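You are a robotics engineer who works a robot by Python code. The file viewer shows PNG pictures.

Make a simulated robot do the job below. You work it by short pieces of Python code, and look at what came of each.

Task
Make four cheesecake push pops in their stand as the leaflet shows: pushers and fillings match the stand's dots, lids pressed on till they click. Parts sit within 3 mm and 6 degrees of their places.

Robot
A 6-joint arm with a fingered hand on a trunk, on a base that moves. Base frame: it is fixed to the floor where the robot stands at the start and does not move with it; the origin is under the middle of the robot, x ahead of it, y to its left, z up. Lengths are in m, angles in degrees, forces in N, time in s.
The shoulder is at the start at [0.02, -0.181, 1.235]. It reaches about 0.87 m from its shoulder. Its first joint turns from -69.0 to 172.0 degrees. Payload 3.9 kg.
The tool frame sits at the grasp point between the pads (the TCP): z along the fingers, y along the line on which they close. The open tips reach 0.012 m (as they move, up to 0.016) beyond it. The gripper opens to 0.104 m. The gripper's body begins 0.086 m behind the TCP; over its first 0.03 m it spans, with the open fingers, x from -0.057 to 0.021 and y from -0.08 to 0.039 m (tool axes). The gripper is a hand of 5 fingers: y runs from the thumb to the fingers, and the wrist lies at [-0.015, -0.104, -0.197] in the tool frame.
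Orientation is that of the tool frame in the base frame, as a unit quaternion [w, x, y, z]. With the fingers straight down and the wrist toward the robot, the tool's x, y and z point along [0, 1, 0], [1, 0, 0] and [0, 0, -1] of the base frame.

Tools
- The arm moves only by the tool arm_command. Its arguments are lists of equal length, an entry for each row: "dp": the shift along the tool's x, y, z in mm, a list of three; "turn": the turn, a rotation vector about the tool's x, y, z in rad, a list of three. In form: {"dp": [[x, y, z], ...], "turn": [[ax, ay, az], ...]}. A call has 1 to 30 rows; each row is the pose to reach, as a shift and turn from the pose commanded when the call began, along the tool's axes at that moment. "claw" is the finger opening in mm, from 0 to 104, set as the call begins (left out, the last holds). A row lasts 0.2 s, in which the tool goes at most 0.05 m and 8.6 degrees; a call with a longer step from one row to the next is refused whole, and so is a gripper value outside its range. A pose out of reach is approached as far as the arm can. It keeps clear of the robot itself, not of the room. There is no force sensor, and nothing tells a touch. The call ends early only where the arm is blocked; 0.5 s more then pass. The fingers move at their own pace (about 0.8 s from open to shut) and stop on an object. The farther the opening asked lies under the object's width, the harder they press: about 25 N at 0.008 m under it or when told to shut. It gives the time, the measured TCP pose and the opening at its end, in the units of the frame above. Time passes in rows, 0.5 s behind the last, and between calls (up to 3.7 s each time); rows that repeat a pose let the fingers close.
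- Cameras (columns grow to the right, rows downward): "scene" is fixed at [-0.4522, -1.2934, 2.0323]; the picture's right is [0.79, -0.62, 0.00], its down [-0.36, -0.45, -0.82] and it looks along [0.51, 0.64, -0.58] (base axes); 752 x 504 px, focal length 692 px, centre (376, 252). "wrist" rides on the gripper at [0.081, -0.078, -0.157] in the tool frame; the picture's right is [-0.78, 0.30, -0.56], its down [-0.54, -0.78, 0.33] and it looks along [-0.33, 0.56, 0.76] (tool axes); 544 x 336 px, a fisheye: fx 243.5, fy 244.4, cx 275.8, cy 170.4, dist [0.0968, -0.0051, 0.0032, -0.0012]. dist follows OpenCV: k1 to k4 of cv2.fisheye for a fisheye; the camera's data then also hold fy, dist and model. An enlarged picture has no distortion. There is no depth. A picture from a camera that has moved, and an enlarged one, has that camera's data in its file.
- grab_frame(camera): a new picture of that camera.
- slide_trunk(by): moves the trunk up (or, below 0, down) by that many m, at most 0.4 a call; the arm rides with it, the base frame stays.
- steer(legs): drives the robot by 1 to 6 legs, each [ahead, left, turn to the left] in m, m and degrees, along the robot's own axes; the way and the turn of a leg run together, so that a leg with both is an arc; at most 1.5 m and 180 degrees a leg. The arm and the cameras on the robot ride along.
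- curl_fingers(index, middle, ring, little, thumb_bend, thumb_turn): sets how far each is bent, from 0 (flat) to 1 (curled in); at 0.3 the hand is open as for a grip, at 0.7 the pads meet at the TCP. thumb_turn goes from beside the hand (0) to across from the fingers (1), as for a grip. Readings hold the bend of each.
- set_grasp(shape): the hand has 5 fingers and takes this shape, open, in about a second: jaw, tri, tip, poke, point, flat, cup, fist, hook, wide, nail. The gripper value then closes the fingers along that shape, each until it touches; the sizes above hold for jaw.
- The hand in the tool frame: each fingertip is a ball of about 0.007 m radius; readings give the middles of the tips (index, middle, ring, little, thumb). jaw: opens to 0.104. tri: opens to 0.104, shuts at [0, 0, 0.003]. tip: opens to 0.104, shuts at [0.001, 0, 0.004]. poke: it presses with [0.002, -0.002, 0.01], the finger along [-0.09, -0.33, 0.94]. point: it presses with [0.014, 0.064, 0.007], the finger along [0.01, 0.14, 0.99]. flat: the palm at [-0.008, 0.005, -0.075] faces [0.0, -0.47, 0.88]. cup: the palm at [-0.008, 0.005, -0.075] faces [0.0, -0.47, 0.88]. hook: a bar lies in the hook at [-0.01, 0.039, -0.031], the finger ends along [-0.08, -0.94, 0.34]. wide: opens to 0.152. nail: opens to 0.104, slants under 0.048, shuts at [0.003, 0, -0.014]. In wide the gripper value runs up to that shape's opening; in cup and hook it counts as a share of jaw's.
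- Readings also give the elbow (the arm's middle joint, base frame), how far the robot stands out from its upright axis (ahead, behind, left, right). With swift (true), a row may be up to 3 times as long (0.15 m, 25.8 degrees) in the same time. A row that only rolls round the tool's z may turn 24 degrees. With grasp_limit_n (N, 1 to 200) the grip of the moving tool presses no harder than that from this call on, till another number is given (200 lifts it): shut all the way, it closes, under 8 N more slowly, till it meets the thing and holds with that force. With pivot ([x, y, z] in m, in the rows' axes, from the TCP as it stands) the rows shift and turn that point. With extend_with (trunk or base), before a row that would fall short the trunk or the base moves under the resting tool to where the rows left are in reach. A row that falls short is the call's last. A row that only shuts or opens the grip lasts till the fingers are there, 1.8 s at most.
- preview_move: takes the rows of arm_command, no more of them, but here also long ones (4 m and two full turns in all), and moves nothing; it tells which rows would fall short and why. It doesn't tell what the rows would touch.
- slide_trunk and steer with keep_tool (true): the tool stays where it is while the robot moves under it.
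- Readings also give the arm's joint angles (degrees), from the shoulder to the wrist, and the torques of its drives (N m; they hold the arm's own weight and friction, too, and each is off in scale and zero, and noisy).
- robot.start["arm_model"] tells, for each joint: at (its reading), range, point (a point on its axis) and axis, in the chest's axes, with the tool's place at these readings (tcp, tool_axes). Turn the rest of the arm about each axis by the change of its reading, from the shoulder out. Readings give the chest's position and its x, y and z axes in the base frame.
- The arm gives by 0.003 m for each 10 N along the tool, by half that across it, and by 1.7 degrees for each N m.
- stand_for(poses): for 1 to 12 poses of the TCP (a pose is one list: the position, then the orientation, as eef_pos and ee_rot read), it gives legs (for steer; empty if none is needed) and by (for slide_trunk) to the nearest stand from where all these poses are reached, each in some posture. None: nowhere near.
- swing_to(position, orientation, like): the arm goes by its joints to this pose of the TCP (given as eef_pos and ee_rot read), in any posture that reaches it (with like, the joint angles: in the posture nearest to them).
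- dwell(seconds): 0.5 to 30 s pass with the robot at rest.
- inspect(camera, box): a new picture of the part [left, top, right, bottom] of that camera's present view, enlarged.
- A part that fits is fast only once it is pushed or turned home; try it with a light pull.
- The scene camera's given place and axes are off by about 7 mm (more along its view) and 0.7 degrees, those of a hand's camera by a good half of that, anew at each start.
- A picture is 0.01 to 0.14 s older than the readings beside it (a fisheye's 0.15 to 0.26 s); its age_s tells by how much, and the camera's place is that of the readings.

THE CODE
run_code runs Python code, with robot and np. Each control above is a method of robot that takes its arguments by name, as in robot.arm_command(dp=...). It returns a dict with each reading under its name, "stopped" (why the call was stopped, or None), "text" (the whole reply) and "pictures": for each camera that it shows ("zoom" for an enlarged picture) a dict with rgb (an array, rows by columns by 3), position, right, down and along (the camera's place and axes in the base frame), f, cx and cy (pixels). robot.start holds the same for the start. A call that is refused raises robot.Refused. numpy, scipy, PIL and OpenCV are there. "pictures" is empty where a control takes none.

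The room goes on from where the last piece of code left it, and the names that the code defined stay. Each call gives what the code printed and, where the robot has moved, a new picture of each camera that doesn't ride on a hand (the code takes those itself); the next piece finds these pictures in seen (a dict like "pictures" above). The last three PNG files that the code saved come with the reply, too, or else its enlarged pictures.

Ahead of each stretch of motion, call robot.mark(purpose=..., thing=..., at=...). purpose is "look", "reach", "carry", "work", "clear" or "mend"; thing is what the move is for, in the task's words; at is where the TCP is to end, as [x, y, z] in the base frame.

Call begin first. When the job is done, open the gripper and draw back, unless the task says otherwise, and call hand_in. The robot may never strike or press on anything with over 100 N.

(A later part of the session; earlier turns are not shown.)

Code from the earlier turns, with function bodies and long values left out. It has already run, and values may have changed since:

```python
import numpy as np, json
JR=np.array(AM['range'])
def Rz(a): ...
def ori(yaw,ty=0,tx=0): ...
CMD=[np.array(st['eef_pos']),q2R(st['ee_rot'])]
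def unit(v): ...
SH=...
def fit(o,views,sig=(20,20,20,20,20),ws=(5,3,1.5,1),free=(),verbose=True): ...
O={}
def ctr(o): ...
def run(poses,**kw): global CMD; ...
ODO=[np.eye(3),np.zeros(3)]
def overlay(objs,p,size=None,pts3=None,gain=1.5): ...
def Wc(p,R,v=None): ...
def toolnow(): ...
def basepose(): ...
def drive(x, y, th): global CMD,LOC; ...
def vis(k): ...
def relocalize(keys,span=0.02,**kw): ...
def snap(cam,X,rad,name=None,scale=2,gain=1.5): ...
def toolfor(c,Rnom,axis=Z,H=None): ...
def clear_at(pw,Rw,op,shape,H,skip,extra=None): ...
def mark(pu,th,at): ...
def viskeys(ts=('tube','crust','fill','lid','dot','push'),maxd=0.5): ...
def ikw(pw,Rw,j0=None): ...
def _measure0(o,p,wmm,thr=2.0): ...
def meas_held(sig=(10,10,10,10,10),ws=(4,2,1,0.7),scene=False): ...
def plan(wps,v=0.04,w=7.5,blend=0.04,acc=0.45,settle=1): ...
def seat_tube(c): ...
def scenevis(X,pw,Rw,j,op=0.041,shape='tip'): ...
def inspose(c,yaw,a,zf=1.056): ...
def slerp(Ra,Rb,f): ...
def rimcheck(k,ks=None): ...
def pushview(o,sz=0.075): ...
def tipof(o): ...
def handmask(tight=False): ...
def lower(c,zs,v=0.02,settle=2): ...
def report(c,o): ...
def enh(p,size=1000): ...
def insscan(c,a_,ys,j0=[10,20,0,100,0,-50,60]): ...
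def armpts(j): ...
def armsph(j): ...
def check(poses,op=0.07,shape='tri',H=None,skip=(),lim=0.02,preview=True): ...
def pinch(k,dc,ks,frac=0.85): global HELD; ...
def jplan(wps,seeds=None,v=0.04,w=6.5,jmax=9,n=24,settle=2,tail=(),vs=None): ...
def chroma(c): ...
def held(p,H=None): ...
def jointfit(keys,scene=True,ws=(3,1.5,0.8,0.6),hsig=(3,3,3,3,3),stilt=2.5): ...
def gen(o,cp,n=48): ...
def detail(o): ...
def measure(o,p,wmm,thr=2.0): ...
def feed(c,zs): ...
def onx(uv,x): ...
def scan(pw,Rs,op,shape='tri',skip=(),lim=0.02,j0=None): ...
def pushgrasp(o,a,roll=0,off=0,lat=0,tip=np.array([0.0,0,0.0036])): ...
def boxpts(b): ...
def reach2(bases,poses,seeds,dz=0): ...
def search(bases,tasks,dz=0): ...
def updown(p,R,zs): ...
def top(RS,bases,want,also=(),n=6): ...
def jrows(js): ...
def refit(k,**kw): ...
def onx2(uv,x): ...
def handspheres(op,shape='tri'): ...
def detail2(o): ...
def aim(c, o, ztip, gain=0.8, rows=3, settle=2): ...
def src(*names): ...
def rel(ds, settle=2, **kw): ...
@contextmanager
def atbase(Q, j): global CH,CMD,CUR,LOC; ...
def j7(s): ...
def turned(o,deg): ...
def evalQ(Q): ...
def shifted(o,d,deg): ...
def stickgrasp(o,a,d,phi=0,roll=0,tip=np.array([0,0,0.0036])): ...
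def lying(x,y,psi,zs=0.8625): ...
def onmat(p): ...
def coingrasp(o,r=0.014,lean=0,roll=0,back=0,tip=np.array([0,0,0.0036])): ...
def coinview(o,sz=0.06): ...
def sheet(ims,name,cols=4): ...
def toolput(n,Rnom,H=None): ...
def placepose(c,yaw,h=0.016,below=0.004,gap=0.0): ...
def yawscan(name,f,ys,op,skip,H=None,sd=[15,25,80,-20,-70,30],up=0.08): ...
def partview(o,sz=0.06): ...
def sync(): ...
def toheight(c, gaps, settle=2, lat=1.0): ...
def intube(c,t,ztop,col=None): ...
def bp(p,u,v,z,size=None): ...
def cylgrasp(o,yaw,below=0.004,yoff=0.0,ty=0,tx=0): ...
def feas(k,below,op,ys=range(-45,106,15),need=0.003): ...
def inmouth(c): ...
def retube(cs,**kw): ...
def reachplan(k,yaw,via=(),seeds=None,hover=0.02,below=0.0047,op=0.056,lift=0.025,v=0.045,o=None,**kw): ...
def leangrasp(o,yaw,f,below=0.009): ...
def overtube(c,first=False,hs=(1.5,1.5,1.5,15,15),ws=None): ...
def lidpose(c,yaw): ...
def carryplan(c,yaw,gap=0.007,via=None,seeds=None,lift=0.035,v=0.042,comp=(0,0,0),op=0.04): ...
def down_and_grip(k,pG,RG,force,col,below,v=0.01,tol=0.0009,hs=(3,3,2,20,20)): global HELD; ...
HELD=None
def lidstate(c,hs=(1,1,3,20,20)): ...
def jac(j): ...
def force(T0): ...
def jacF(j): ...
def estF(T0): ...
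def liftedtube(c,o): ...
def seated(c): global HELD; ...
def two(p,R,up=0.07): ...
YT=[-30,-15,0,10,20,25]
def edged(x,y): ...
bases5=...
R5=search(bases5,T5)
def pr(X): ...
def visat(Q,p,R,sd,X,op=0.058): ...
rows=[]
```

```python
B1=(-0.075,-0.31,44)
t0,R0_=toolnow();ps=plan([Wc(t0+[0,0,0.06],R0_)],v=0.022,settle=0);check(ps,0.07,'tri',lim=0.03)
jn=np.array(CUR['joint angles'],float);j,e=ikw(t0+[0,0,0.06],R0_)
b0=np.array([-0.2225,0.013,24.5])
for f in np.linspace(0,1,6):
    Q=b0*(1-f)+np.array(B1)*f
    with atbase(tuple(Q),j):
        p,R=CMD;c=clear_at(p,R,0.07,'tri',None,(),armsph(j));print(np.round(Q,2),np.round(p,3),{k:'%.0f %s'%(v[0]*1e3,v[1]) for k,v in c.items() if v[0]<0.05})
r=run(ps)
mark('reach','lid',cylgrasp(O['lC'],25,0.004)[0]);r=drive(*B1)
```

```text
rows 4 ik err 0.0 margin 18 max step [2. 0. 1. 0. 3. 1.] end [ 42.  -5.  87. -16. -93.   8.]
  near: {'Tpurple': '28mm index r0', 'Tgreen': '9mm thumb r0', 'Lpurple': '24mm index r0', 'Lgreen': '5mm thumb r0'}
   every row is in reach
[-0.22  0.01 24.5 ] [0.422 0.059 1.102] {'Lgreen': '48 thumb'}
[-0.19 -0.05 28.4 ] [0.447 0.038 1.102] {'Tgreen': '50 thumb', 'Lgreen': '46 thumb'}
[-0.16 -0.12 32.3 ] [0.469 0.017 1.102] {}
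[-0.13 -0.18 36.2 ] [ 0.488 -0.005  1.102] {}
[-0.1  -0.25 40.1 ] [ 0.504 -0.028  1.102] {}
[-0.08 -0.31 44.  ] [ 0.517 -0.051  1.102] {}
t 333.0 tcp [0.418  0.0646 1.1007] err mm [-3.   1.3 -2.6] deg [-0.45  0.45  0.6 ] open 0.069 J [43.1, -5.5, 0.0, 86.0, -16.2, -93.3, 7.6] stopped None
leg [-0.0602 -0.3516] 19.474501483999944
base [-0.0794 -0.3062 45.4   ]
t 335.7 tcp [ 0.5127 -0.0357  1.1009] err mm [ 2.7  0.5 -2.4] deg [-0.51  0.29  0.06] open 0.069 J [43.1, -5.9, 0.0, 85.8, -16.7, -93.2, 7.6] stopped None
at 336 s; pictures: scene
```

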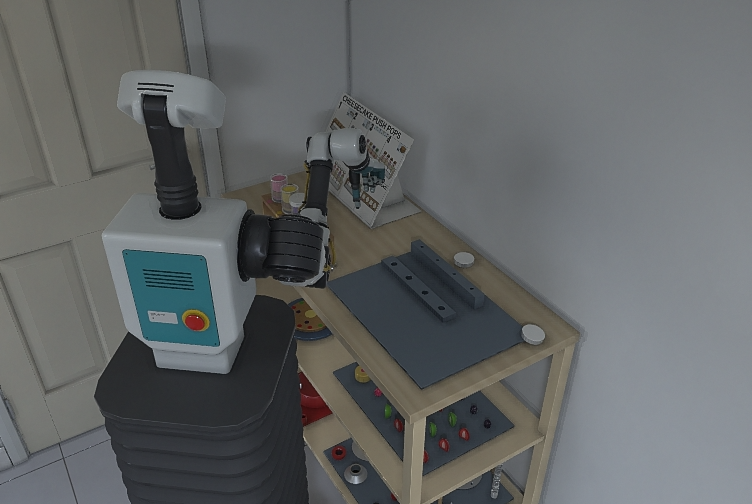

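```python
ks=viskeys(maxd=0.6);print(ks);tp=toolnow()[0]
V=relocalize(ks,span=0.02);print('off',np.round((toolnow()[0]-tp)*1e3,1),ODO[0][0],basepose())
for yaw in(22,25,28):
    ps,pG,RG=reachplan('lC',yaw,via=[([0.58,-0.30,1.04],0.5)],seeds=[None,j7([9,58,50,81,-47,-23])],below=0.004,op=0.068,lift=0,hover=0.022)
```

```text
['dpink', 'dyellow', 'dpurple', 'dgreen', 'Tyellow', 'Tpurple', 'Tgreen', 'Lpurple', 'Lgreen']
coarse [0.    0.004 0.   ]
loc shift mm [-0.3 -3.9  0.4] mrad [-0.7  1.1 -6.6] tool [ 0.5142 -0.0511  1.101 ] dpink:18/20 dyellow:18/18 dpurple:24/24 dgreen:20/22 Tyellow:31/64 Tpurple:14/30 Tgreen:18/20 Lpurple:53/54 Lgreen:52/53
off [ 2.3 -5.4 -2.2] [0.9998 0.0218 0.    ] [-0.0794 -0.3062 45.4   ]
rows 21 ik err 0.0 margin 17 max step [5. 8. 7. 8. 5. 6.] end [  9.  60.  53.  79. -47. -15.]
  near: {'lC': '15mm middle r18'}
   every row is in reach
rows 21 ik err 0.0 margin 17 max step [ 5.  8.  8. 10.  4.  7.] end [ 11.  60.  51.  82. -49. -22.]
  near: {'lC': '15mm middle r18'}
   every row is in reach
rows 22 ik err 0.0 margin 17 max step [5. 8. 8. 9. 4. 7.] end [ 14.  59.  47.  84. -51. -28.]
  near: {'lC': '15mm middle r19'}
   every row is in reach
at 336 s; pictures: scene, 1829_zoom.png, 1830_zoom.png, 1831_zoom.png
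```

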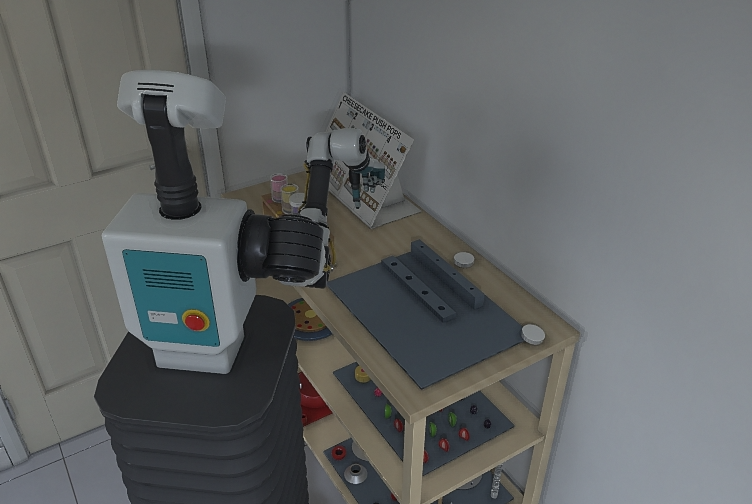

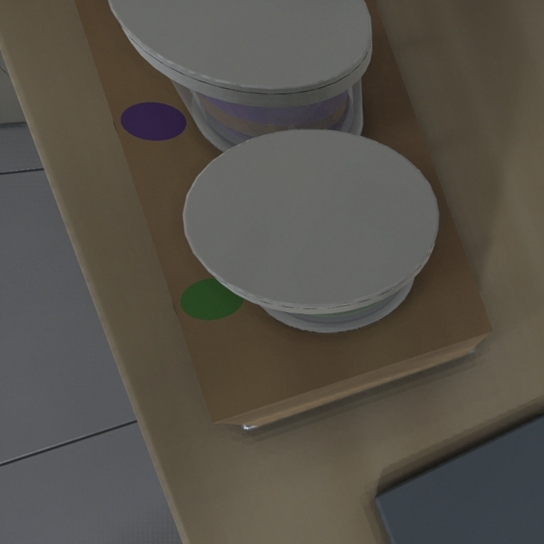

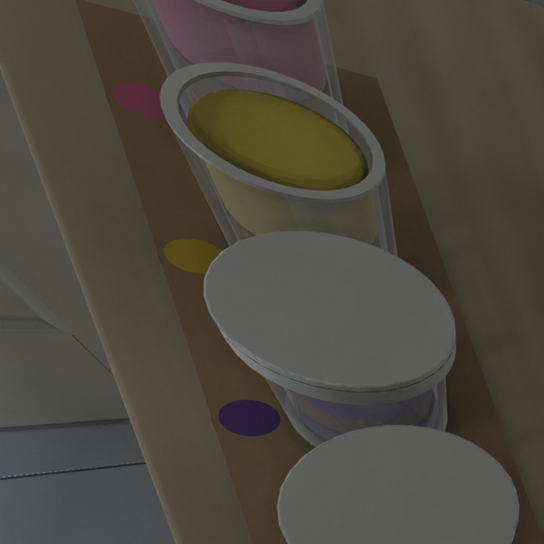

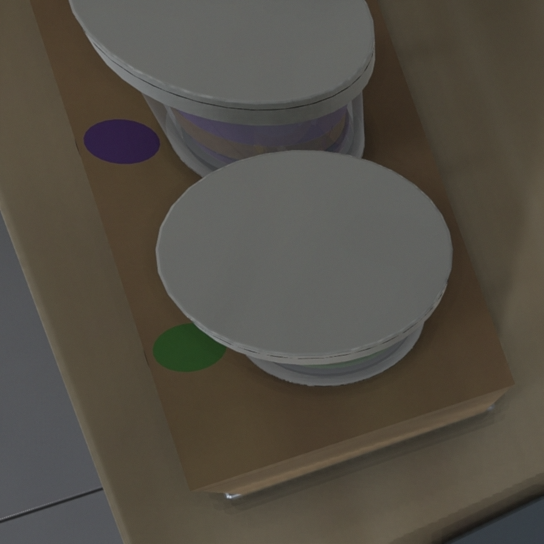

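```python
ps,pG,RG=reachplan('lC',28,via=[([0.58,-0.30,1.04],0.5)],seeds=[None,j7([9,58,50,81,-47,-23])],below=0.004,op=0.07,lift=0,hover=0.022)
mark('reach','lid',pG);r=run(ps)
tp=toolnow()[0];ks=[k for k in('lC','lA') if vis(k)];print(ks);V=relocalize(ks,span=0.012);print('off plan',np.round((toolnow()[0]-tp)*1e3,1))
O['lC']=fit(O['lC'],[V['lC'],snap('scene',ctr(O['lC']),0.045)],sig=(1,1,1,10,10),ws=(2,1,0.7))
partview(O['lC'])
```

```text
rows 22 ik err 0.0 margin 17 max step [5. 8. 8. 9. 4. 7.] end [ 14.  59.  47.  84. -51. -28.]
  near: {'lC': '15mm middle r19'}
   every row is in reach
t 340.9 tcp [ 0.6757 -0.5254  0.9042] err mm [ 1.9 -3.1  1.3] deg [-0.68  0.14  0.11] open 0.069 J [11.9, 60.4, 0.0, 49.6, 83.4, -51.0, -26.1] stopped None
['lC']
coarse [-0.002 -0.001  0.   ]
loc shift mm [2.3 1.1 0.2] mrad [-0.  -0.1 -0.2] tool [ 0.6684 -0.5434  0.9053] lC:54/54
off plan [ 1.  -2.8  4.7]
lC [ 0.6653 -0.5376  0.8791] axis [ 0.097 -0.142  0.985] inl ['54/54 0.03', '51/54 0.03'] {}
tips rel. top centre (tool x, y, down) [[6.3, 41.7, -22.8], [-10.9, 41.6, -22.7], [-2.4, -43.0, -24.4]]
at 341 s; pictures: scene, b.png
```

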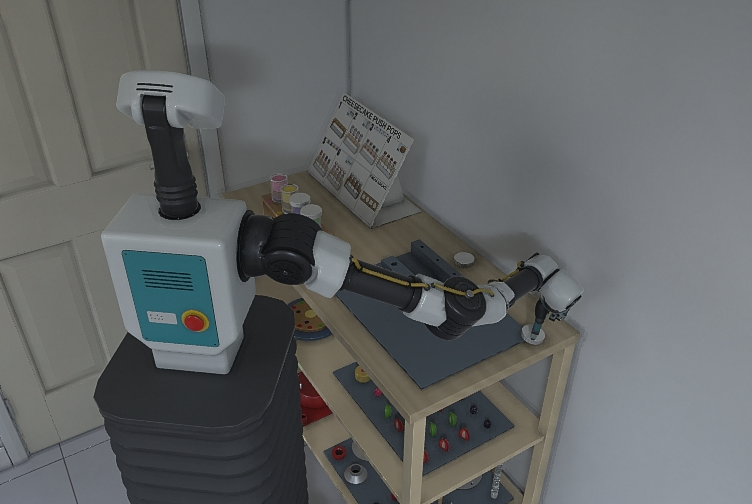

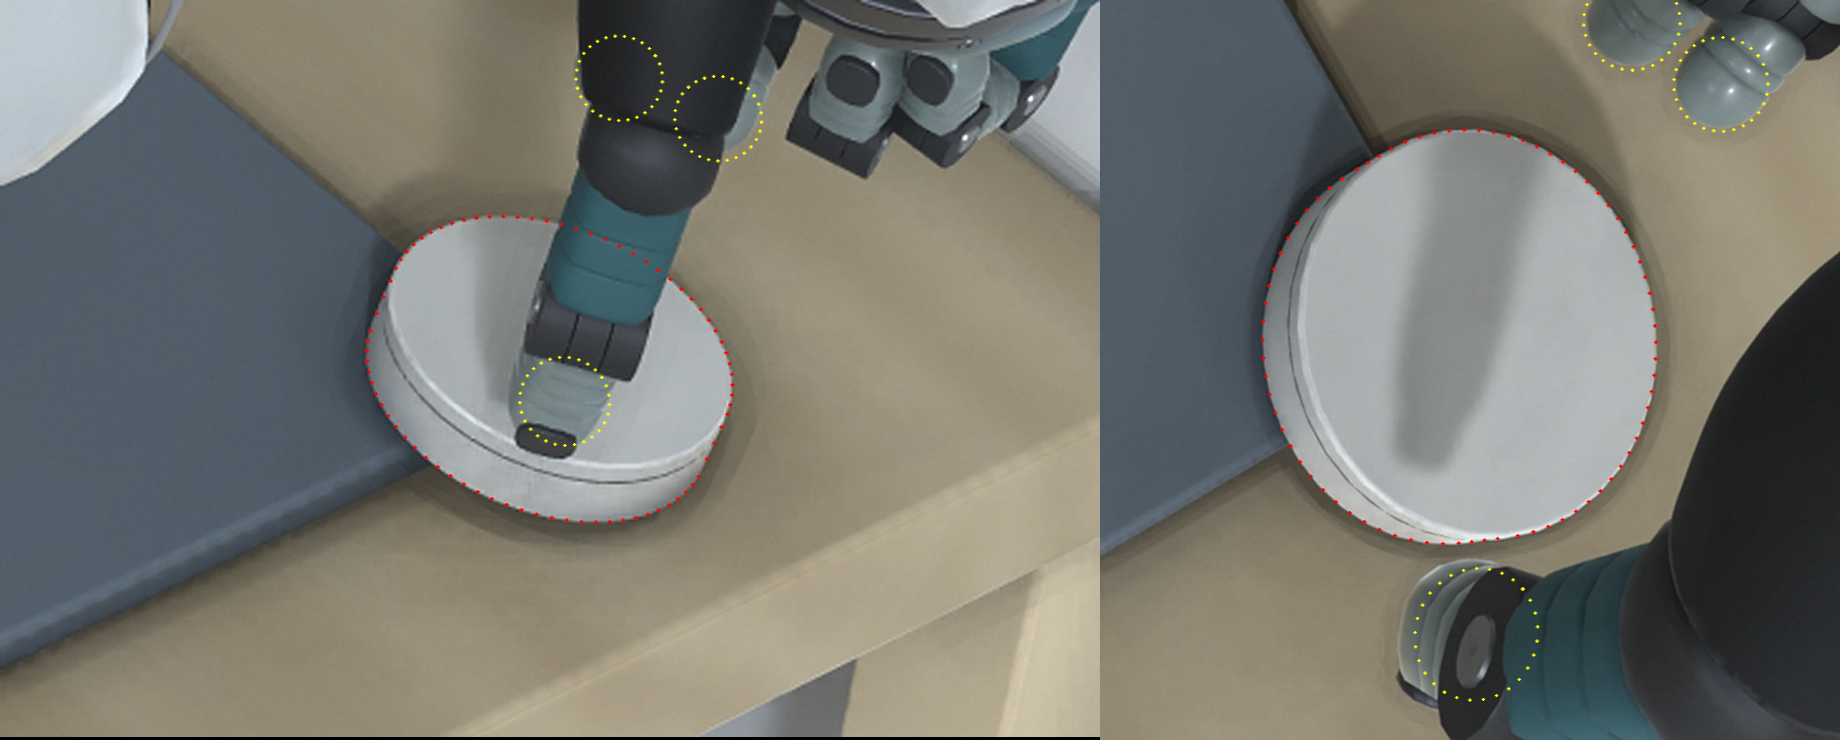

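```python
pG,RG=cylgrasp(O['lC'],28,0.0042)
check(plan([Wc(pG,RG)],v=0.01,settle=0),0.07,'tri',lim=0.04,preview=False)
o=down_and_grip('lC',pG,RG,12,None,0.004)
```

```text
rows 4 ik err 0.0 margin 23 max step [1. 1. 2. 1. 0. 2.] end [ 16.  57.  43.  83. -50. -31.]
  near: {'table': '2mm middle r3', 'mat': '16mm thumb r3', 'lC': '6mm thumb r3'}
t 342.1 tcp [ 0.6728 -0.5184  0.8772] err mm [ 2.2 -1.9  0.9] deg [-0.69  0.17  0.18] open 0.069 J [16.3, 56.4, 0.0, 43.9, 80.7, -50.5, -30.4] stopped None
loc shift mm [-1.1 -0.6  1. ] mrad [-0.1 -0.3 -0.1] tool [ 0.6658 -0.5353  0.8787] lC:34/34
  off plan mm [ 0.5   2.31 -0.07] deg [-0.15 -0.03 -0.05]
left to go mm [-0.5 -2.3  0.1]
t 343.0 tcp [ 0.6741 -0.519   0.8768] err mm [ 2.9 -1.4  0.5] deg [-0.85  0.13  0.18] open 0.054 J [17.3, 56.2, 0.0, 42.7, 80.6, -50.8, -31.4] stopped None
held [ 0.6676 -0.5364  0.8778] axis [ 0.097 -0.138  0.986] inl ['25/54 0.09', '47/54 0.07'] {}
held in tool [-0.81  1.1   0.76] [ 0.0023  0.001  -1.    ]
tips rel. top centre (tool x, y, down) [[9.4, 30.9, 2.8], [-8.2, 33.3, 3.8], [0.3, -36.8, 3.2]]
at 343 s; pictures: scene, b.png
```

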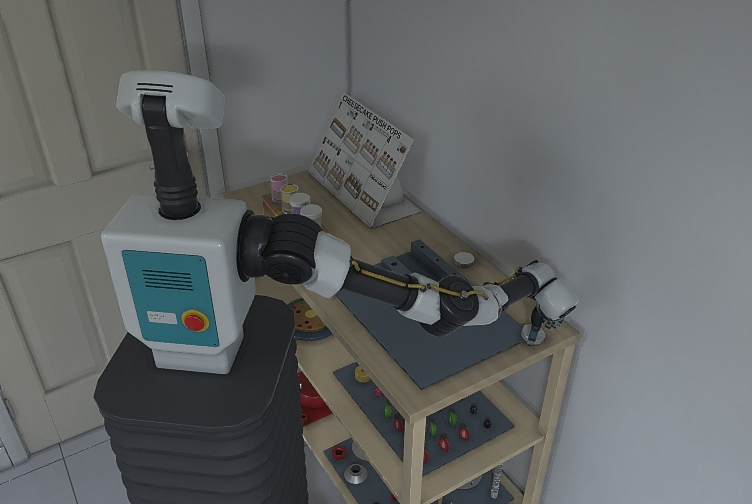

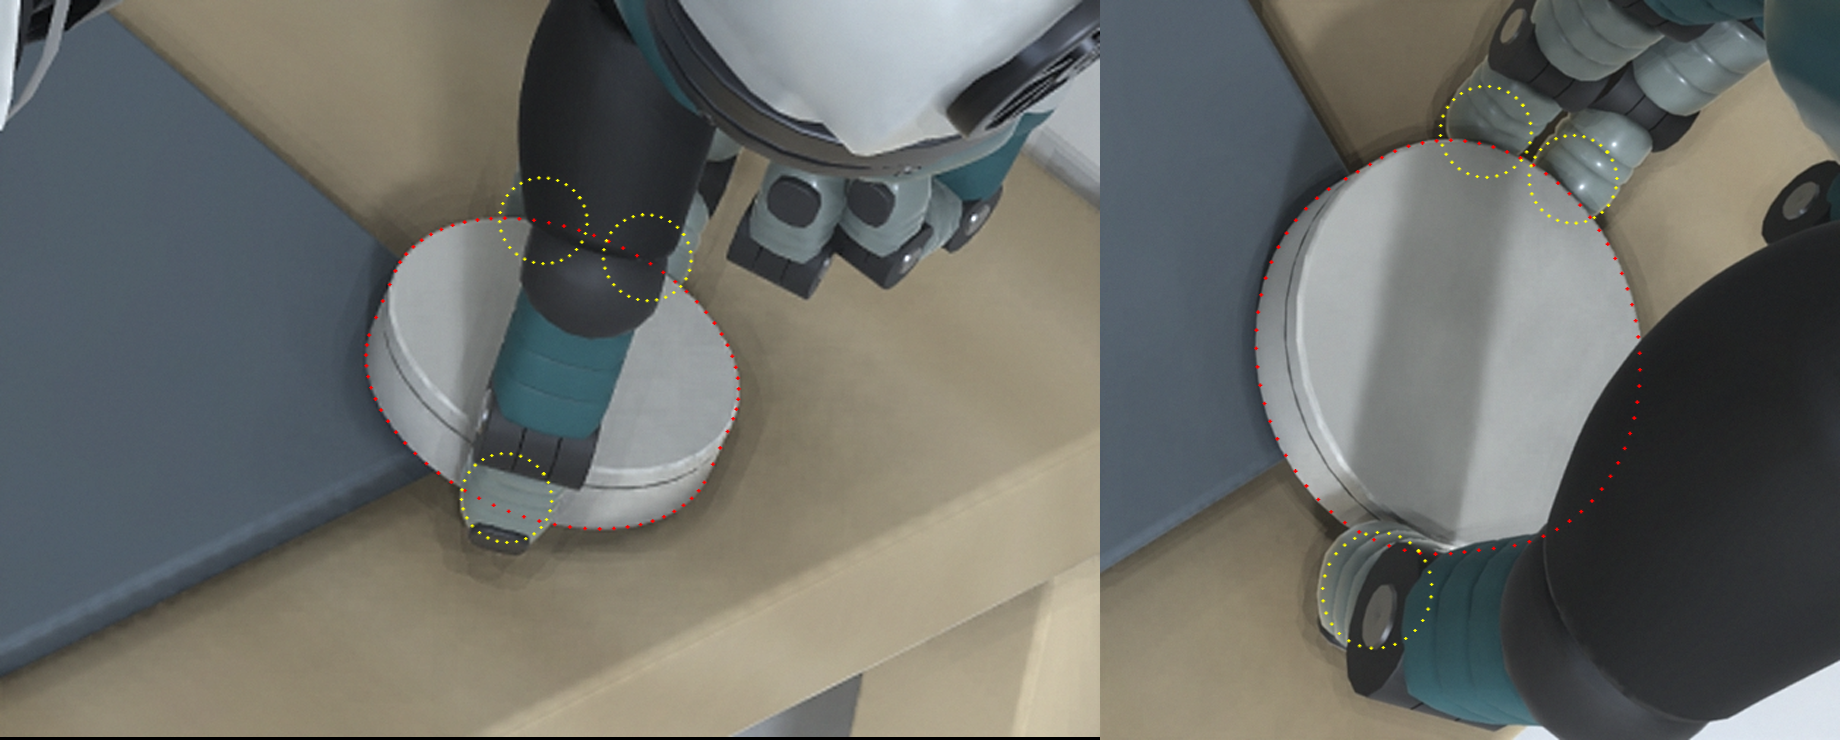

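```python
B2=(-0.06,-0.08,56)
bw=basepose();Bw=np.r_[(ODO[0]@np.r_[bw[:2],0]+ODO[1])[:2],bw[2]+np.degrees(np.arctan2(ODO[0][1,0],ODO[0][0,0]))];print(Bw)
pE,RE=toolfor(O['Tyellow']['c']+[0,0,0.062],ori(10))
Rd=Rz(Bw[2]-B2[2]);pC=Rd@(pE-np.r_[B2[:2],0])+np.r_[Bw[:2],0];RC=Rd@RE;print(pC)
t0,R0_=toolnow()
ps=jplan([Wc(t0+[0,0,0.035],R0_,0.02),Wc(np.array([0.575,-0.35,1.02]),slerp(R0_,RC,0.5)),Wc(pC,RC)],[None,None,j7([26,-7,101,-33,-98,35])],v=0.042,w=7.5,settle=0)
check(ps,0.058,'tri',H=HELD,lim=0.04,skip=('table','mat'))
j,e=ikw(pC,RC,j7([26,-7,101,-33,-98,35]))
for f in np.linspace(0,1,7):
    Q=Bw*(1-f)+np.array(B2)*f
    with atbase(tuple(Q),j):
        p,R=CMD;c=clear_at(p,R,0.058,'tri',HELD,(),armsph(j));print(np.round(Q,2),np.round(p,3),{k:'%.0f %s'%(v[0]*1e3,v[1]) for k,v in c.items() if v[0]<0.06})
```

```text
[-0.0829 -0.3062 44.1332]
[ 0.4635 -0.1375  1.1025]
rows 24 ik err 0.0 margin 10 max step [5. 8. 7. 9. 4. 9.] end [  33.   -9.  103.  -36. -105.   30.]
  near: {'highbar': '25mm index r6'}
   every row is in reach
[-0.08 -0.31 44.13] [ 0.456 -0.13   1.105] {}
[-0.08 -0.27 46.11] [ 0.454 -0.073  1.105] {}
[-0.08 -0.23 48.09] [ 0.45  -0.017  1.105] {'Tgreen': '59 held', 'Lgreen': '54 held'}
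[-0.07 -0.19 50.07] [0.447 0.038 1.105] {'Tgreen': '51 held', 'Lpurple': '59 held', 'Lgreen': '48 held'}
[-0.07 -0.16 52.04] [0.442 0.094 1.105] {'Tpurple': '51 held', 'Tgreen': '51 held', 'Lpurple': '48 held', 'Lgreen': '47 held'}
[-0.06 -0.12 54.02] [0.437 0.149 1.105] {'Tyellow': '51 held', 'Tpurple': '51 held', 'Lpurple': '47 held'}
[-0.06 -0.08 56.  ] [0.431 0.204 1.105] {'Tpink': '54 held', 'Tyellow': '51 held', 'Tpurple': '56 held', 'Lpurple': '52 held'}
at 343 s; pictures: scene
```

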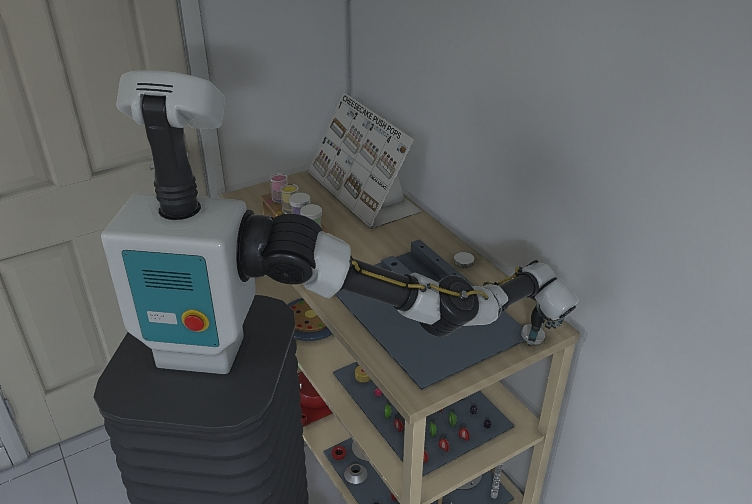

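```python
ps=jplan([Wc(t0+[0,0,0.04],R0_,0.022),Wc(np.array([0.58,-0.36,1.04]),slerp(R0_,RC,0.5)),Wc(pC,RC)],[None,None,j7([26,-7,101,-33,-98,35])],v=0.042,w=7.5,settle=0)
check(ps,0.058,'tri',H=HELD,lim=0.04,skip=('table','mat'))
mark('carry','lid',O['Tyellow']['c']+[0,0,0.005]);r=run(ps)
if not r.get('stopped'):
    r=drive(*B2);print(r['stopped'])
    ks=viskeys(maxd=0.45);tp=toolnow()[0];V=relocalize(ks,span=0.02);print('off',np.round((toolnow()[0]-tp)*1e3,1))
    o,d=overtube('yellow',hs=(2,2,2,25,25),ws=(3,2,1.2,0.9))
```

```text
rows 25 ik err 0.0 margin 10 max step [5. 8. 8. 9. 4. 9.] end [  33.   -9.  103.  -36. -105.   30.]
  near: {}
   every row is in reach
t 349.4 tcp [ 0.4615 -0.1228  1.0974] err mm [ 2.   0.5 -2.7] deg [-0.48  0.24 -0.02] open 0.0496 J [32.4, -9.4, 0.0, 102.8, -36.1, -104.3, 29.9] stopped None
leg [0.1885 0.1279] 11.866788644405567
base [-0.0603 -0.0858 57.4   ]
t 351.8 tcp [0.4332 0.208  1.0951] err mm [ 4.   3.3 -5. ] deg [-0.67  0.08  0.24] open 0.0496 J [32.3, -9.5, 0.0, 102.7, -36.1, -104.2, 30.0] stopped None
None
coarse [-0.002  0.004  0.   ]
loc shift mm [ 1.  -2.8  0.5] mrad [ 0.9 -0.2 -0.2] tool [0.4408 0.1929 1.0976] dpink:24/24 dyellow:24/24 dpurple:24/24 Tpink:77/79 Tyellow:54/59 Tpurple:24/28 Tgreen:26/37 Lgreen:54/54
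off [ 3.6  0.  -2.6]
  off plan mm [ 0.03 -0.07 -0.03] deg [0.03 0.01 0.01]
joint: tool [0.4407 0.1928 1.0976] dpink:24/24(0.09) dyellow:24/24(0.03) dpurple:24/24(0.09) Tpink:77/77(0.05) Tyellow:53/58(0.03) Tpurple:25/29(0.19) Tgreen:24/32(0.18) Lgreen:54/54(0.07) held:17/23(0.20) held:35/42(0.11)
  held in tool [ 0.38 -0.25 -2.01] [ 0.0411  0.0058 -0.9991] world axis [-0.0024  0.035   0.9994]
bottom - rim top (mm) [-0.73 -4.19 46.29] tilt deg [-0.1  2. ]
at 352 s; pictures: scene, b.png
```

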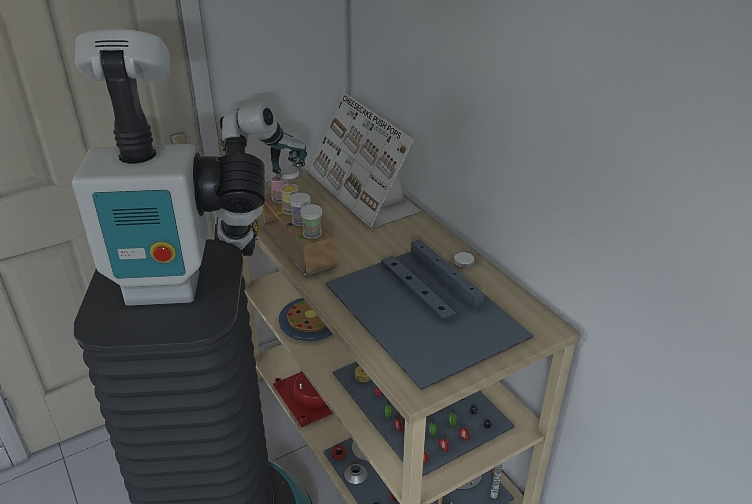

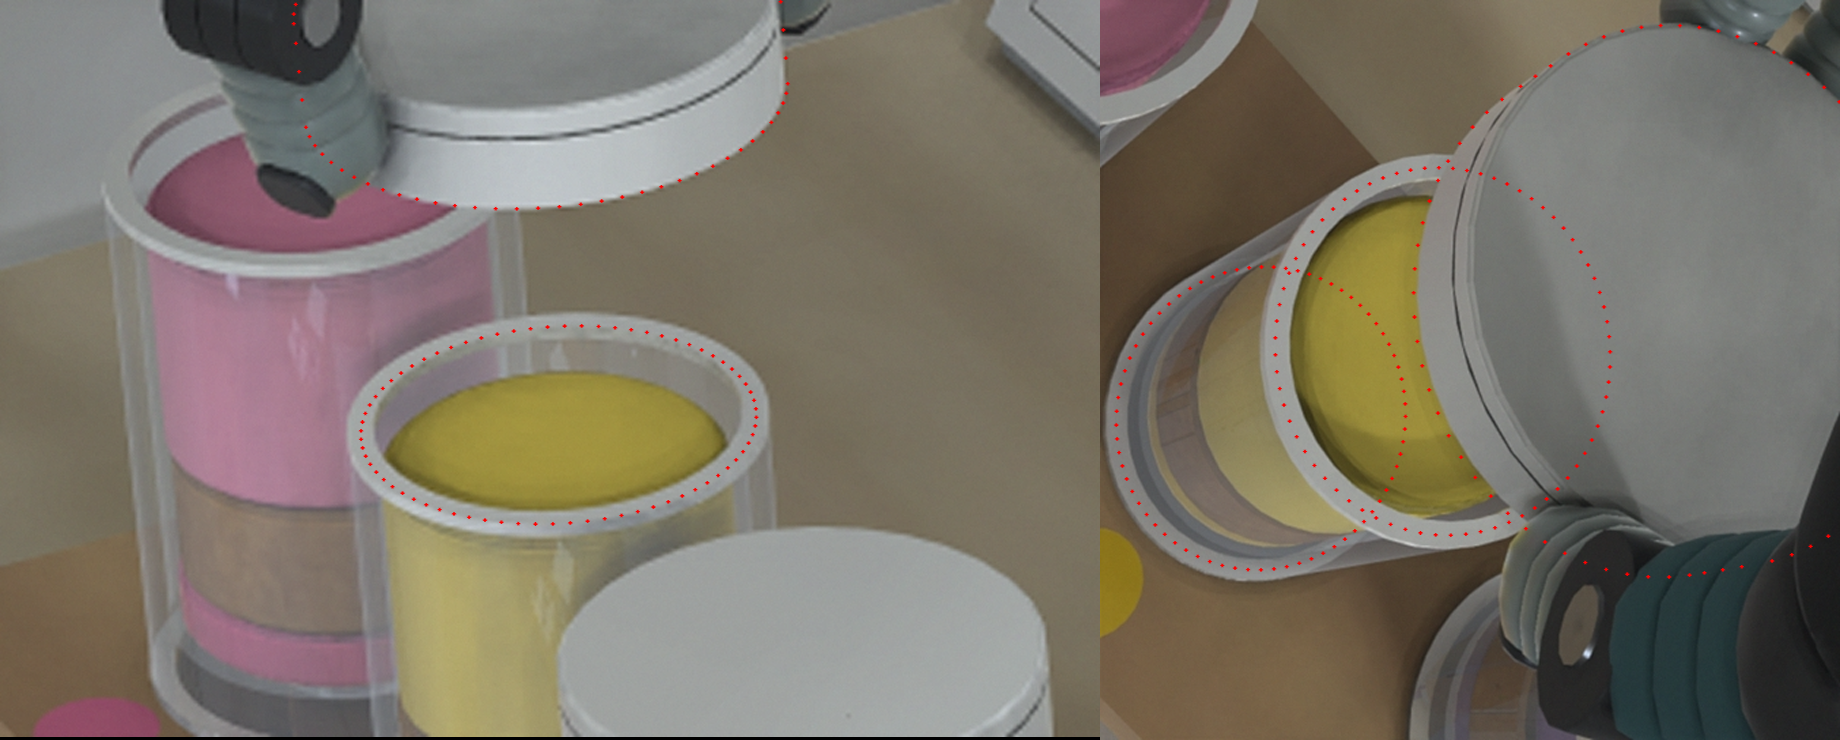

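```python
o,ph=meas_held(sig=(5,5,5,40,40),ws=(4,2,1,0.7))
o,d=overtube('yellow',hs=(3,3,3,25,25),ws=(2,1.2,0.9,0.7))
X=o['c']-[0,0,0.006];sheet([overlay([o],snap('scene',X,0.04),1100),overlay([o],snap('wrist',X,0.04),740)],'c.png',2)
```

```text
held [0.4413 0.1929 1.099 ] axis [0.004 0.024 1.   ] inl ['23/54 0.03'] {}
held in tool [-0.02  0.55 -1.4 ] [ 0.0296  0.0099 -0.9995]
  off plan mm [ 0.07  0.01 -0.03] deg [-0.01  0.03 -0.01]
joint: tool [0.4408 0.1928 1.0976] dpink:24/24(0.10) dyellow:24/24(0.03) dpurple:24/24(0.10) Tpink:78/78(0.05) Tyellow:53/57(0.03) Tpurple:25/28(0.17) Tgreen:31/37(0.19) Lgreen:54/54(0.07) held:16/23(0.18) held:34/42(0.07)
  held in tool [ 0.44 -0.25 -2.03] [ 0.0412  0.0024 -0.9991] world axis [-0.0056  0.0346  0.9994]
bottom - rim top (mm) [-0.69 -4.13 46.29] tilt deg [-0.3  2. ]
at 352 s; pictures: b.png, c.png
```

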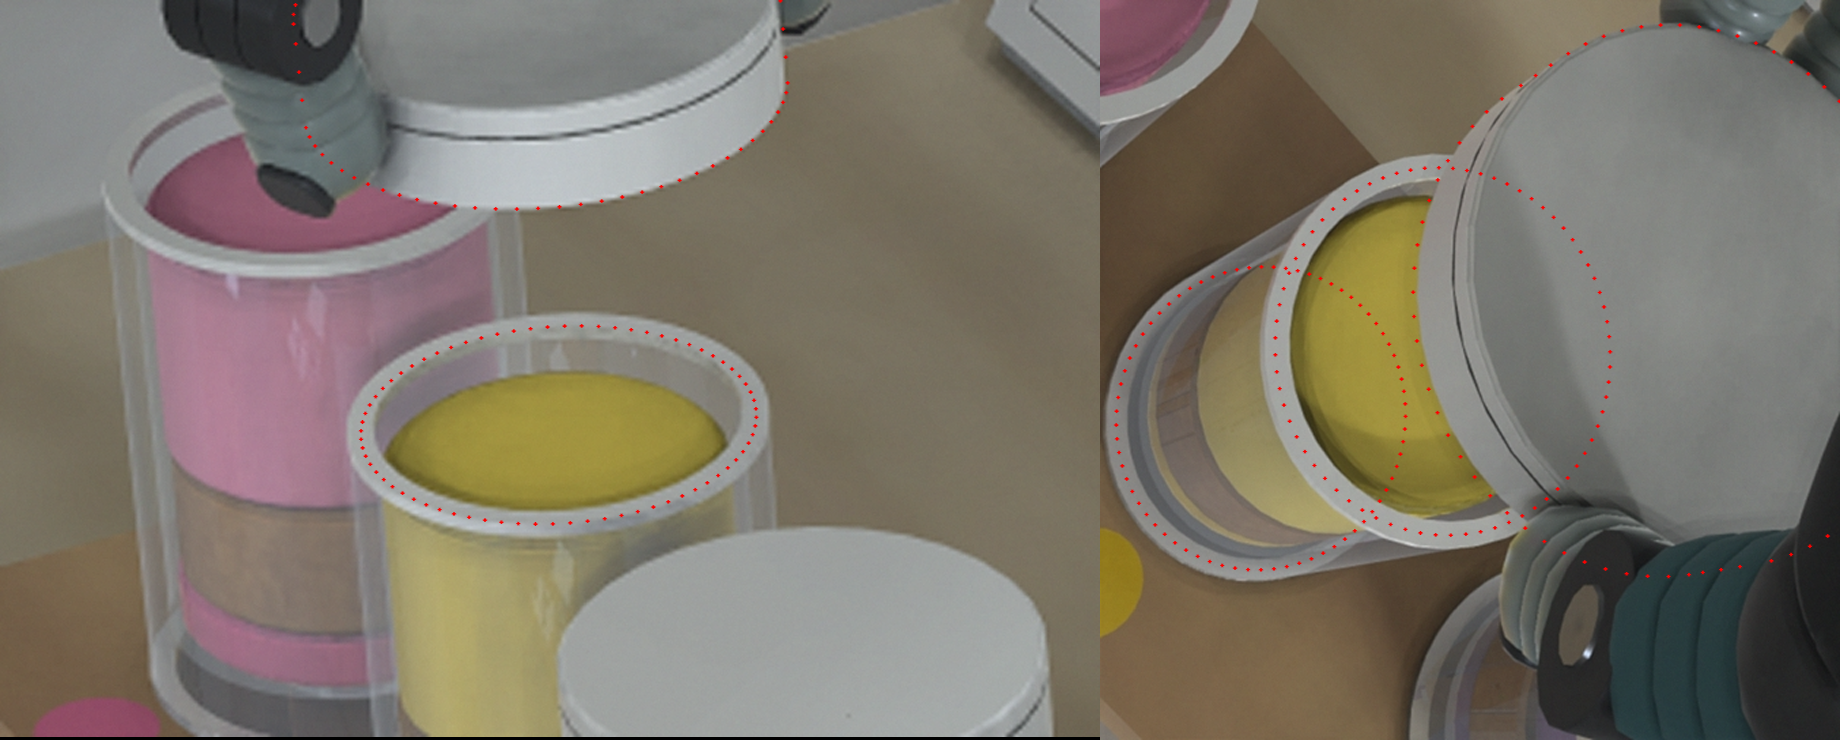

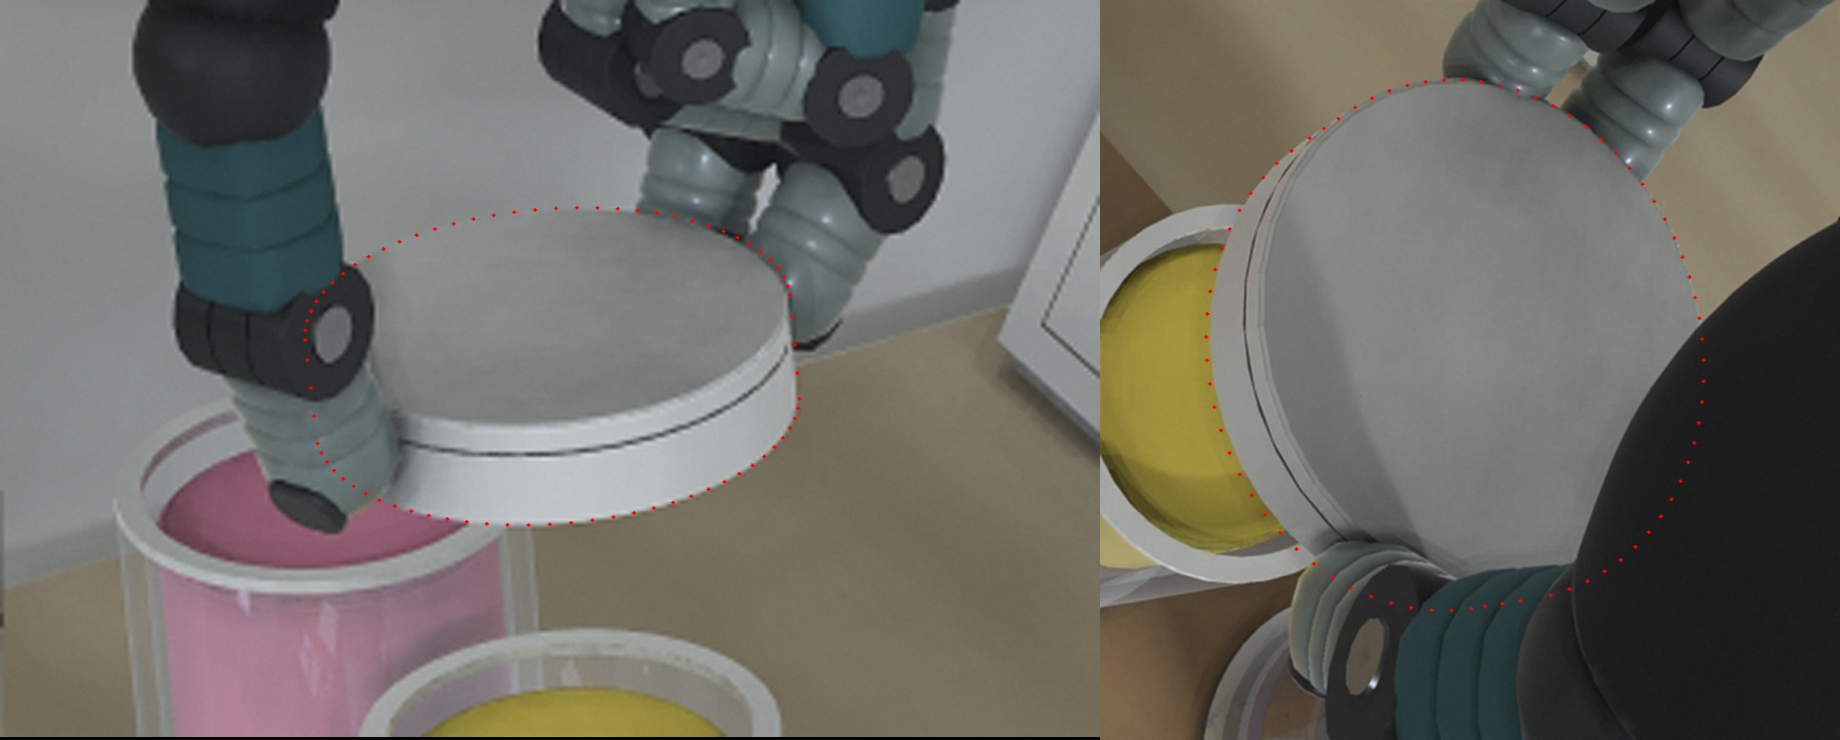

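```python
HELD['c']=np.array([0.2,0.15,-1.7])*1e-3;HELD['a']=unit(np.array([0.034,0.006,-1]))
h=SH['lid']['h'];tc_=O['Tyellow']['c'];t0,Rn=toolnow()
pI,RI=toolfor(tc_+[0,0,0.001+h+0.003],Rn)
ps=plan([Wc(pI+[0,0,0.015],RI,0.018),Wc(pI,RI,0.009)],settle=2);check(ps,0.058,'tri',H=HELD,lim=0.04)
r=run(ps);o,d=overtube('yellow',hs=(2,2,2,25,25),ws=(3,2,1.2,0.9))
```

```text
rows 7 ik err 0.0 margin 11 max step [2. 0. 0. 1. 2. 2.] end [ 27.  -9. 102. -34. -97.  35.]
  near: {'Tpink': '20mm held r4', 'Tyellow': '3mm held r4', 'Tpurple': '18mm held r4', 'Lpurple': '14mm held r4'}
   every row is in reach
t 353.2 tcp [0.4314 0.2107 1.0531] err mm [ 1.9  2.  -4.1] deg [-0.65  0.    0.24] open 0.0496 J [27.1, -9.1, 0.0, 101.4, -34.2, -97.6, 34.2] stopped None
  off plan mm [-0.04  1.14 -0.28] deg [-0.16 -0.04 -0.05]
joint: tool [0.4411 0.1978 1.0543] dpink:24/24(0.04) dyellow:24/24(0.03) dpurple:24/24(0.08) Tpink:70/77(0.06) Tyellow:29/38(0.05) Tgreen:22/28(0.22) Lgreen:35/35(0.08) held:24/24(0.05) held:39/44(0.08)
  held in tool [-0.84  0.75 -0.98] [ 0.0361  0.0072 -0.9993] world axis [0.0007 0.0047 1.    ]
bottom - rim top (mm) [0.77 0.15 1.96] tilt deg [0.  0.3]
at 353 s; pictures: scene, b.png
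```

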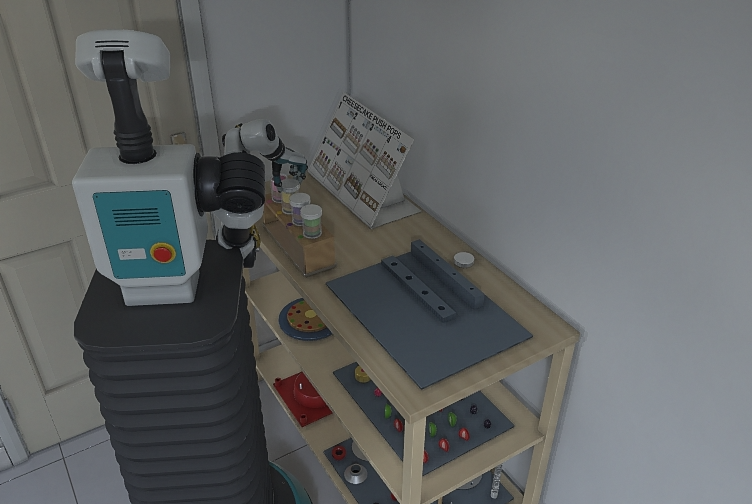

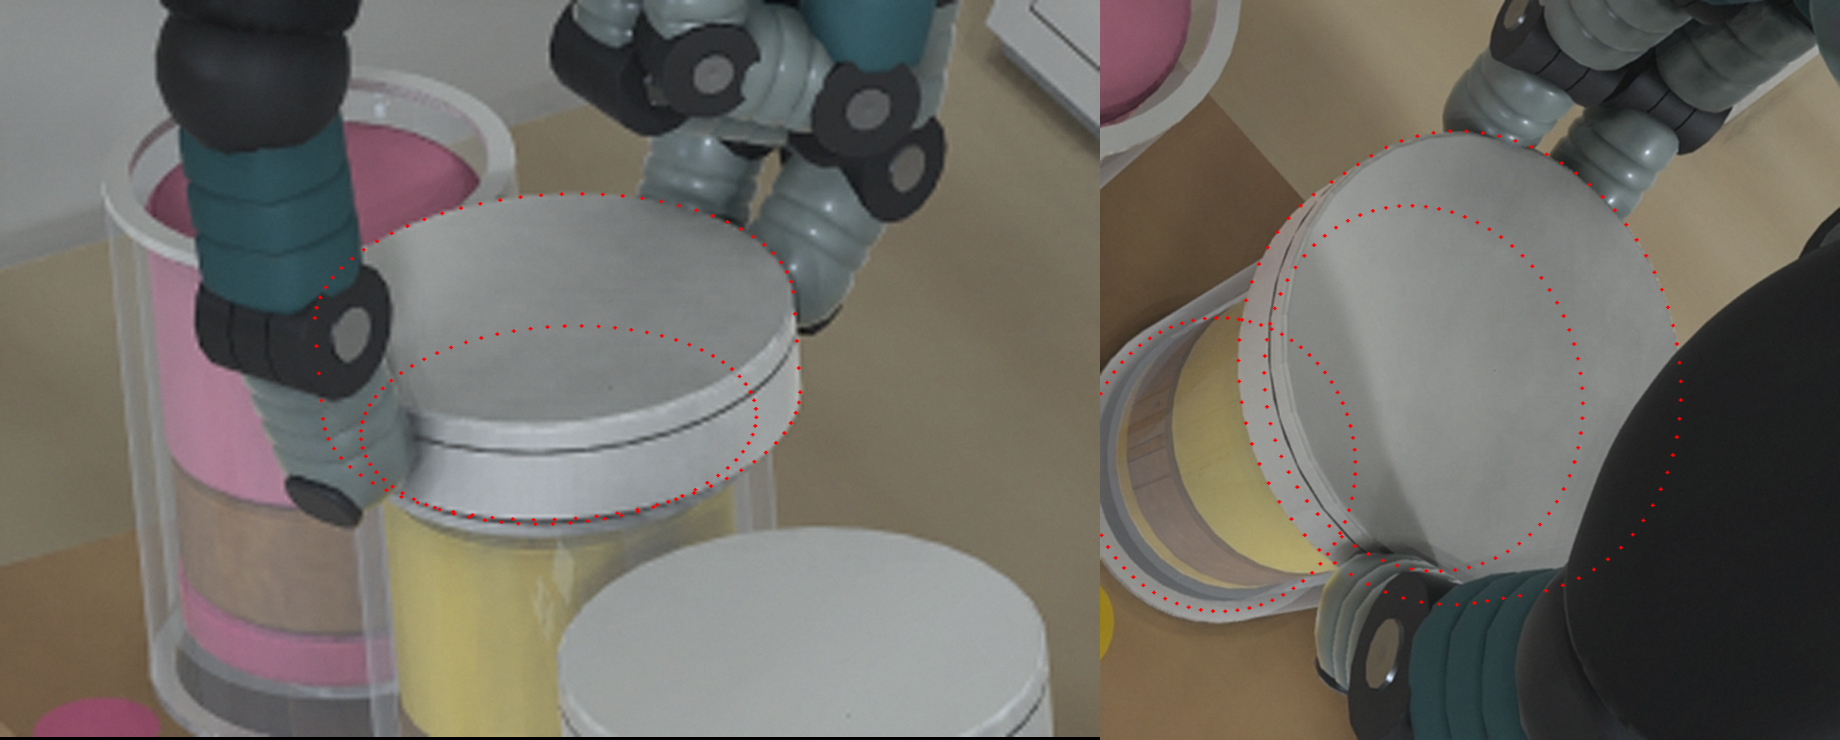

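```python
r=rel([[-0.0005,0,-0.0015],[-0.0006,0,-0.004],[-0.0006,0,-0.0075],[-0.0006,0,-0.0103]],settle=2)
o=lidstate('yellow')
```

```text
t 354.5 tcp [0.4324 0.2112 1.0434] err mm [ 3.5  2.6 -3.5] deg [-0.65  0.    0.24] open 0.0493 J [25.8, -9.3, 0.0, 101.1, -34.2, -96.2, 34.9] stopped None
  off plan mm [-0.74 -0.68  0.14] deg [ 0.09 -0.08  0.06]
joint: tool [0.4398 0.1971 1.0441] dpink:24/24(0.05) dyellow:24/24(0.03) dpurple:24/24(0.14) Tpink:71/79(0.04) Tgreen:22/28(0.15) Lpurple:27/27(0.02) held:23/23(0.05) held:39/39(0.06)
  held in tool [-0.05  0.8  -1.43] [ 0.0308  0.0137 -0.9994] world axis [ 0.007  -0.0007  1.    ]
lid top - rim top (mm) [-0.63  0.31  4.82] tilt [ 0.4 -0. ]
at 355 s; pictures: scene, b.png
```

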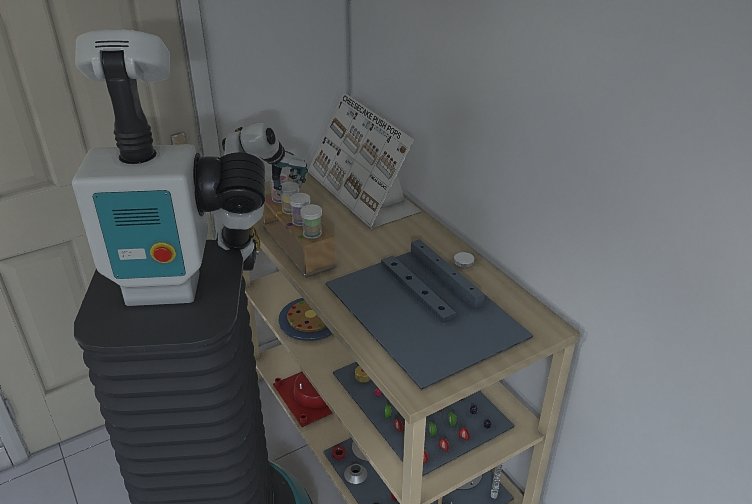

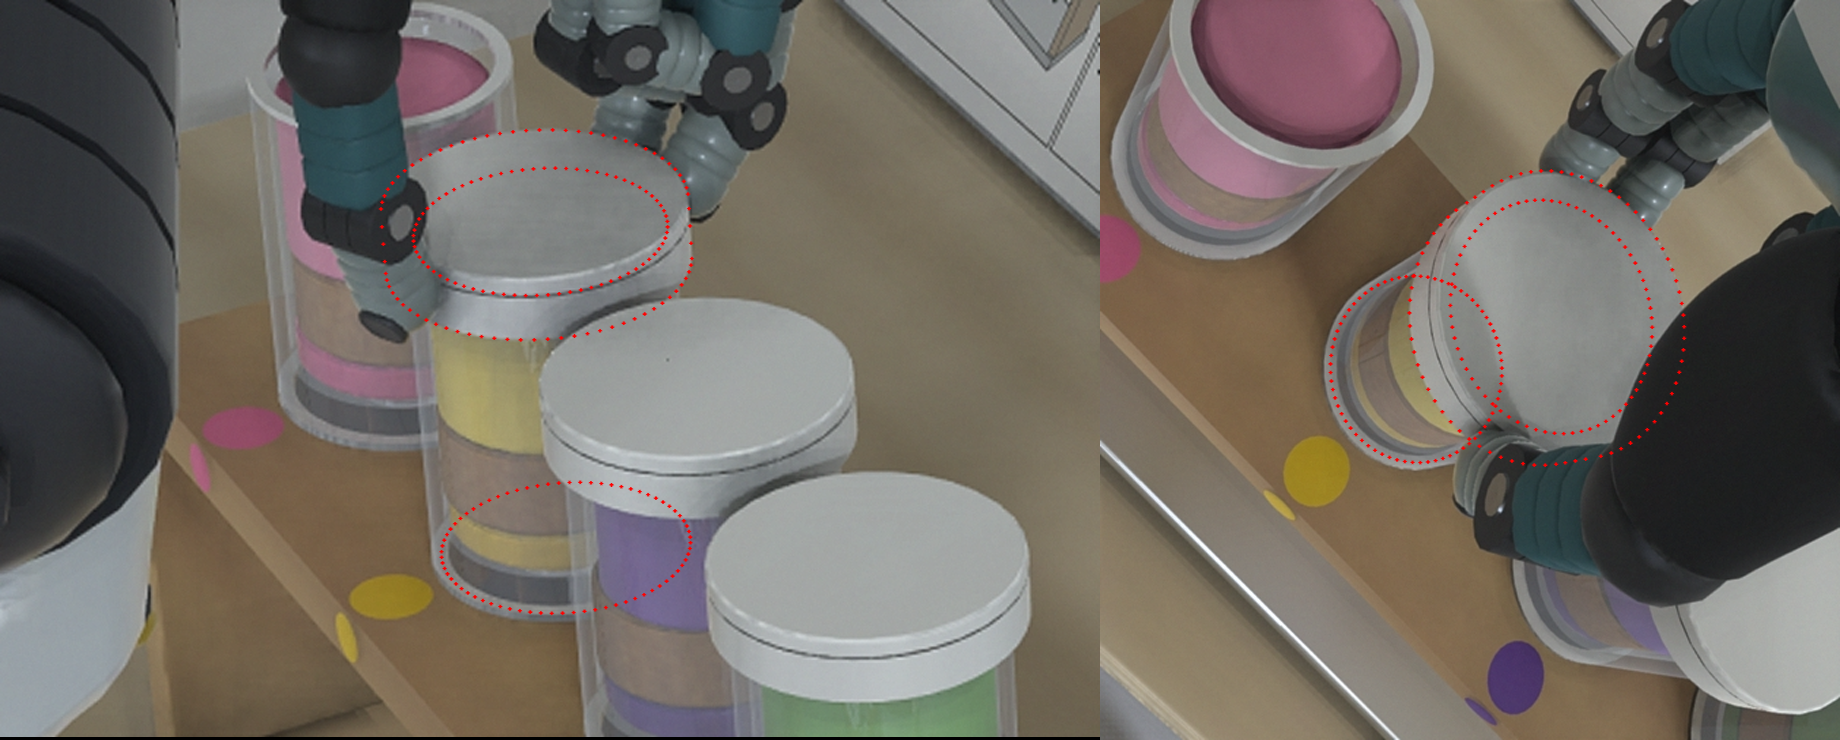

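```python
t0,R0_=toolnow();jn=np.array(CUR['joint angles'],float)
print({k:'%.0f %s'%(v[0]*1e3,v[1]) for k,v in clear_at(t0-[0,0,0.005],R0_,0.05,'tri',None,('Tyellow',),armsph(jn)).items() if v[0]<0.04})
T1=np.array(CUR['joint torques'],float);e1=np.array(CUR['eef_pos'])-CMD[0]
mark('work','lid',toolnow()[0]-[0,0,0.003])
r=rel([[0.0002,0,-0.002],[0.0003,0,-0.004],[0.0003,0,-0.007],[0.0003,0,-0.010],[0.0003,0,-0.0125]],settle=2,claw=0,grasp_limit_n=25)
print('F on hand',estF(T1),'lag mm',(np.array(CUR['eef_pos'])-CMD[0]-e1)*1e3,'tips',np.round(np.array(r['fingertips'])[[0,1,4]]*1000,1).tolist())
o=lidstate('yellow')
```

```text
{'Tpink': '27 index', 'Tpurple': '32 curled', 'Lpurple': '28 curled'}
t 356.0 tcp [0.4328 0.2106 1.0414] err mm [3.6 2.  7. ] deg [-0.11 -0.59  0.06] open 0.0456 J [25.3, -9.1, 0.0, 100.8, -34.0, -94.8, 35.6] stopped None
F on hand [ 2.4  1.1 14.5] lag mm [ 0.1001 -0.6069 10.5   ] tips [[9.4, 30.7, 4.3], [-10.0, 30.7, 3.0], [0.0, -32.5, 3.3]]
  off plan mm [0.29 0.21 9.4 ] deg [ 0.53 -0.51 -0.01]
joint: tool [0.4403 0.1973 1.0412] dpink:24/24(0.08) dyellow:24/24(0.02) dpurple:24/24(0.11) Tpink:73/81(0.04) Tgreen:19/29(0.17) Lpurple:27/27(0.04) held:22/22(0.04) held:33/36(0.06)
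  held in tool [-0.31  0.8  -3.05] [ 0.0349  0.0156 -0.9993] world axis [-0.0005 -0.0055  1.    ]
lid top - rim top (mm) [-0.03  0.17  3.48] tilt [-0.  -0.3]
at 356 s; pictures: scene, b.png
```

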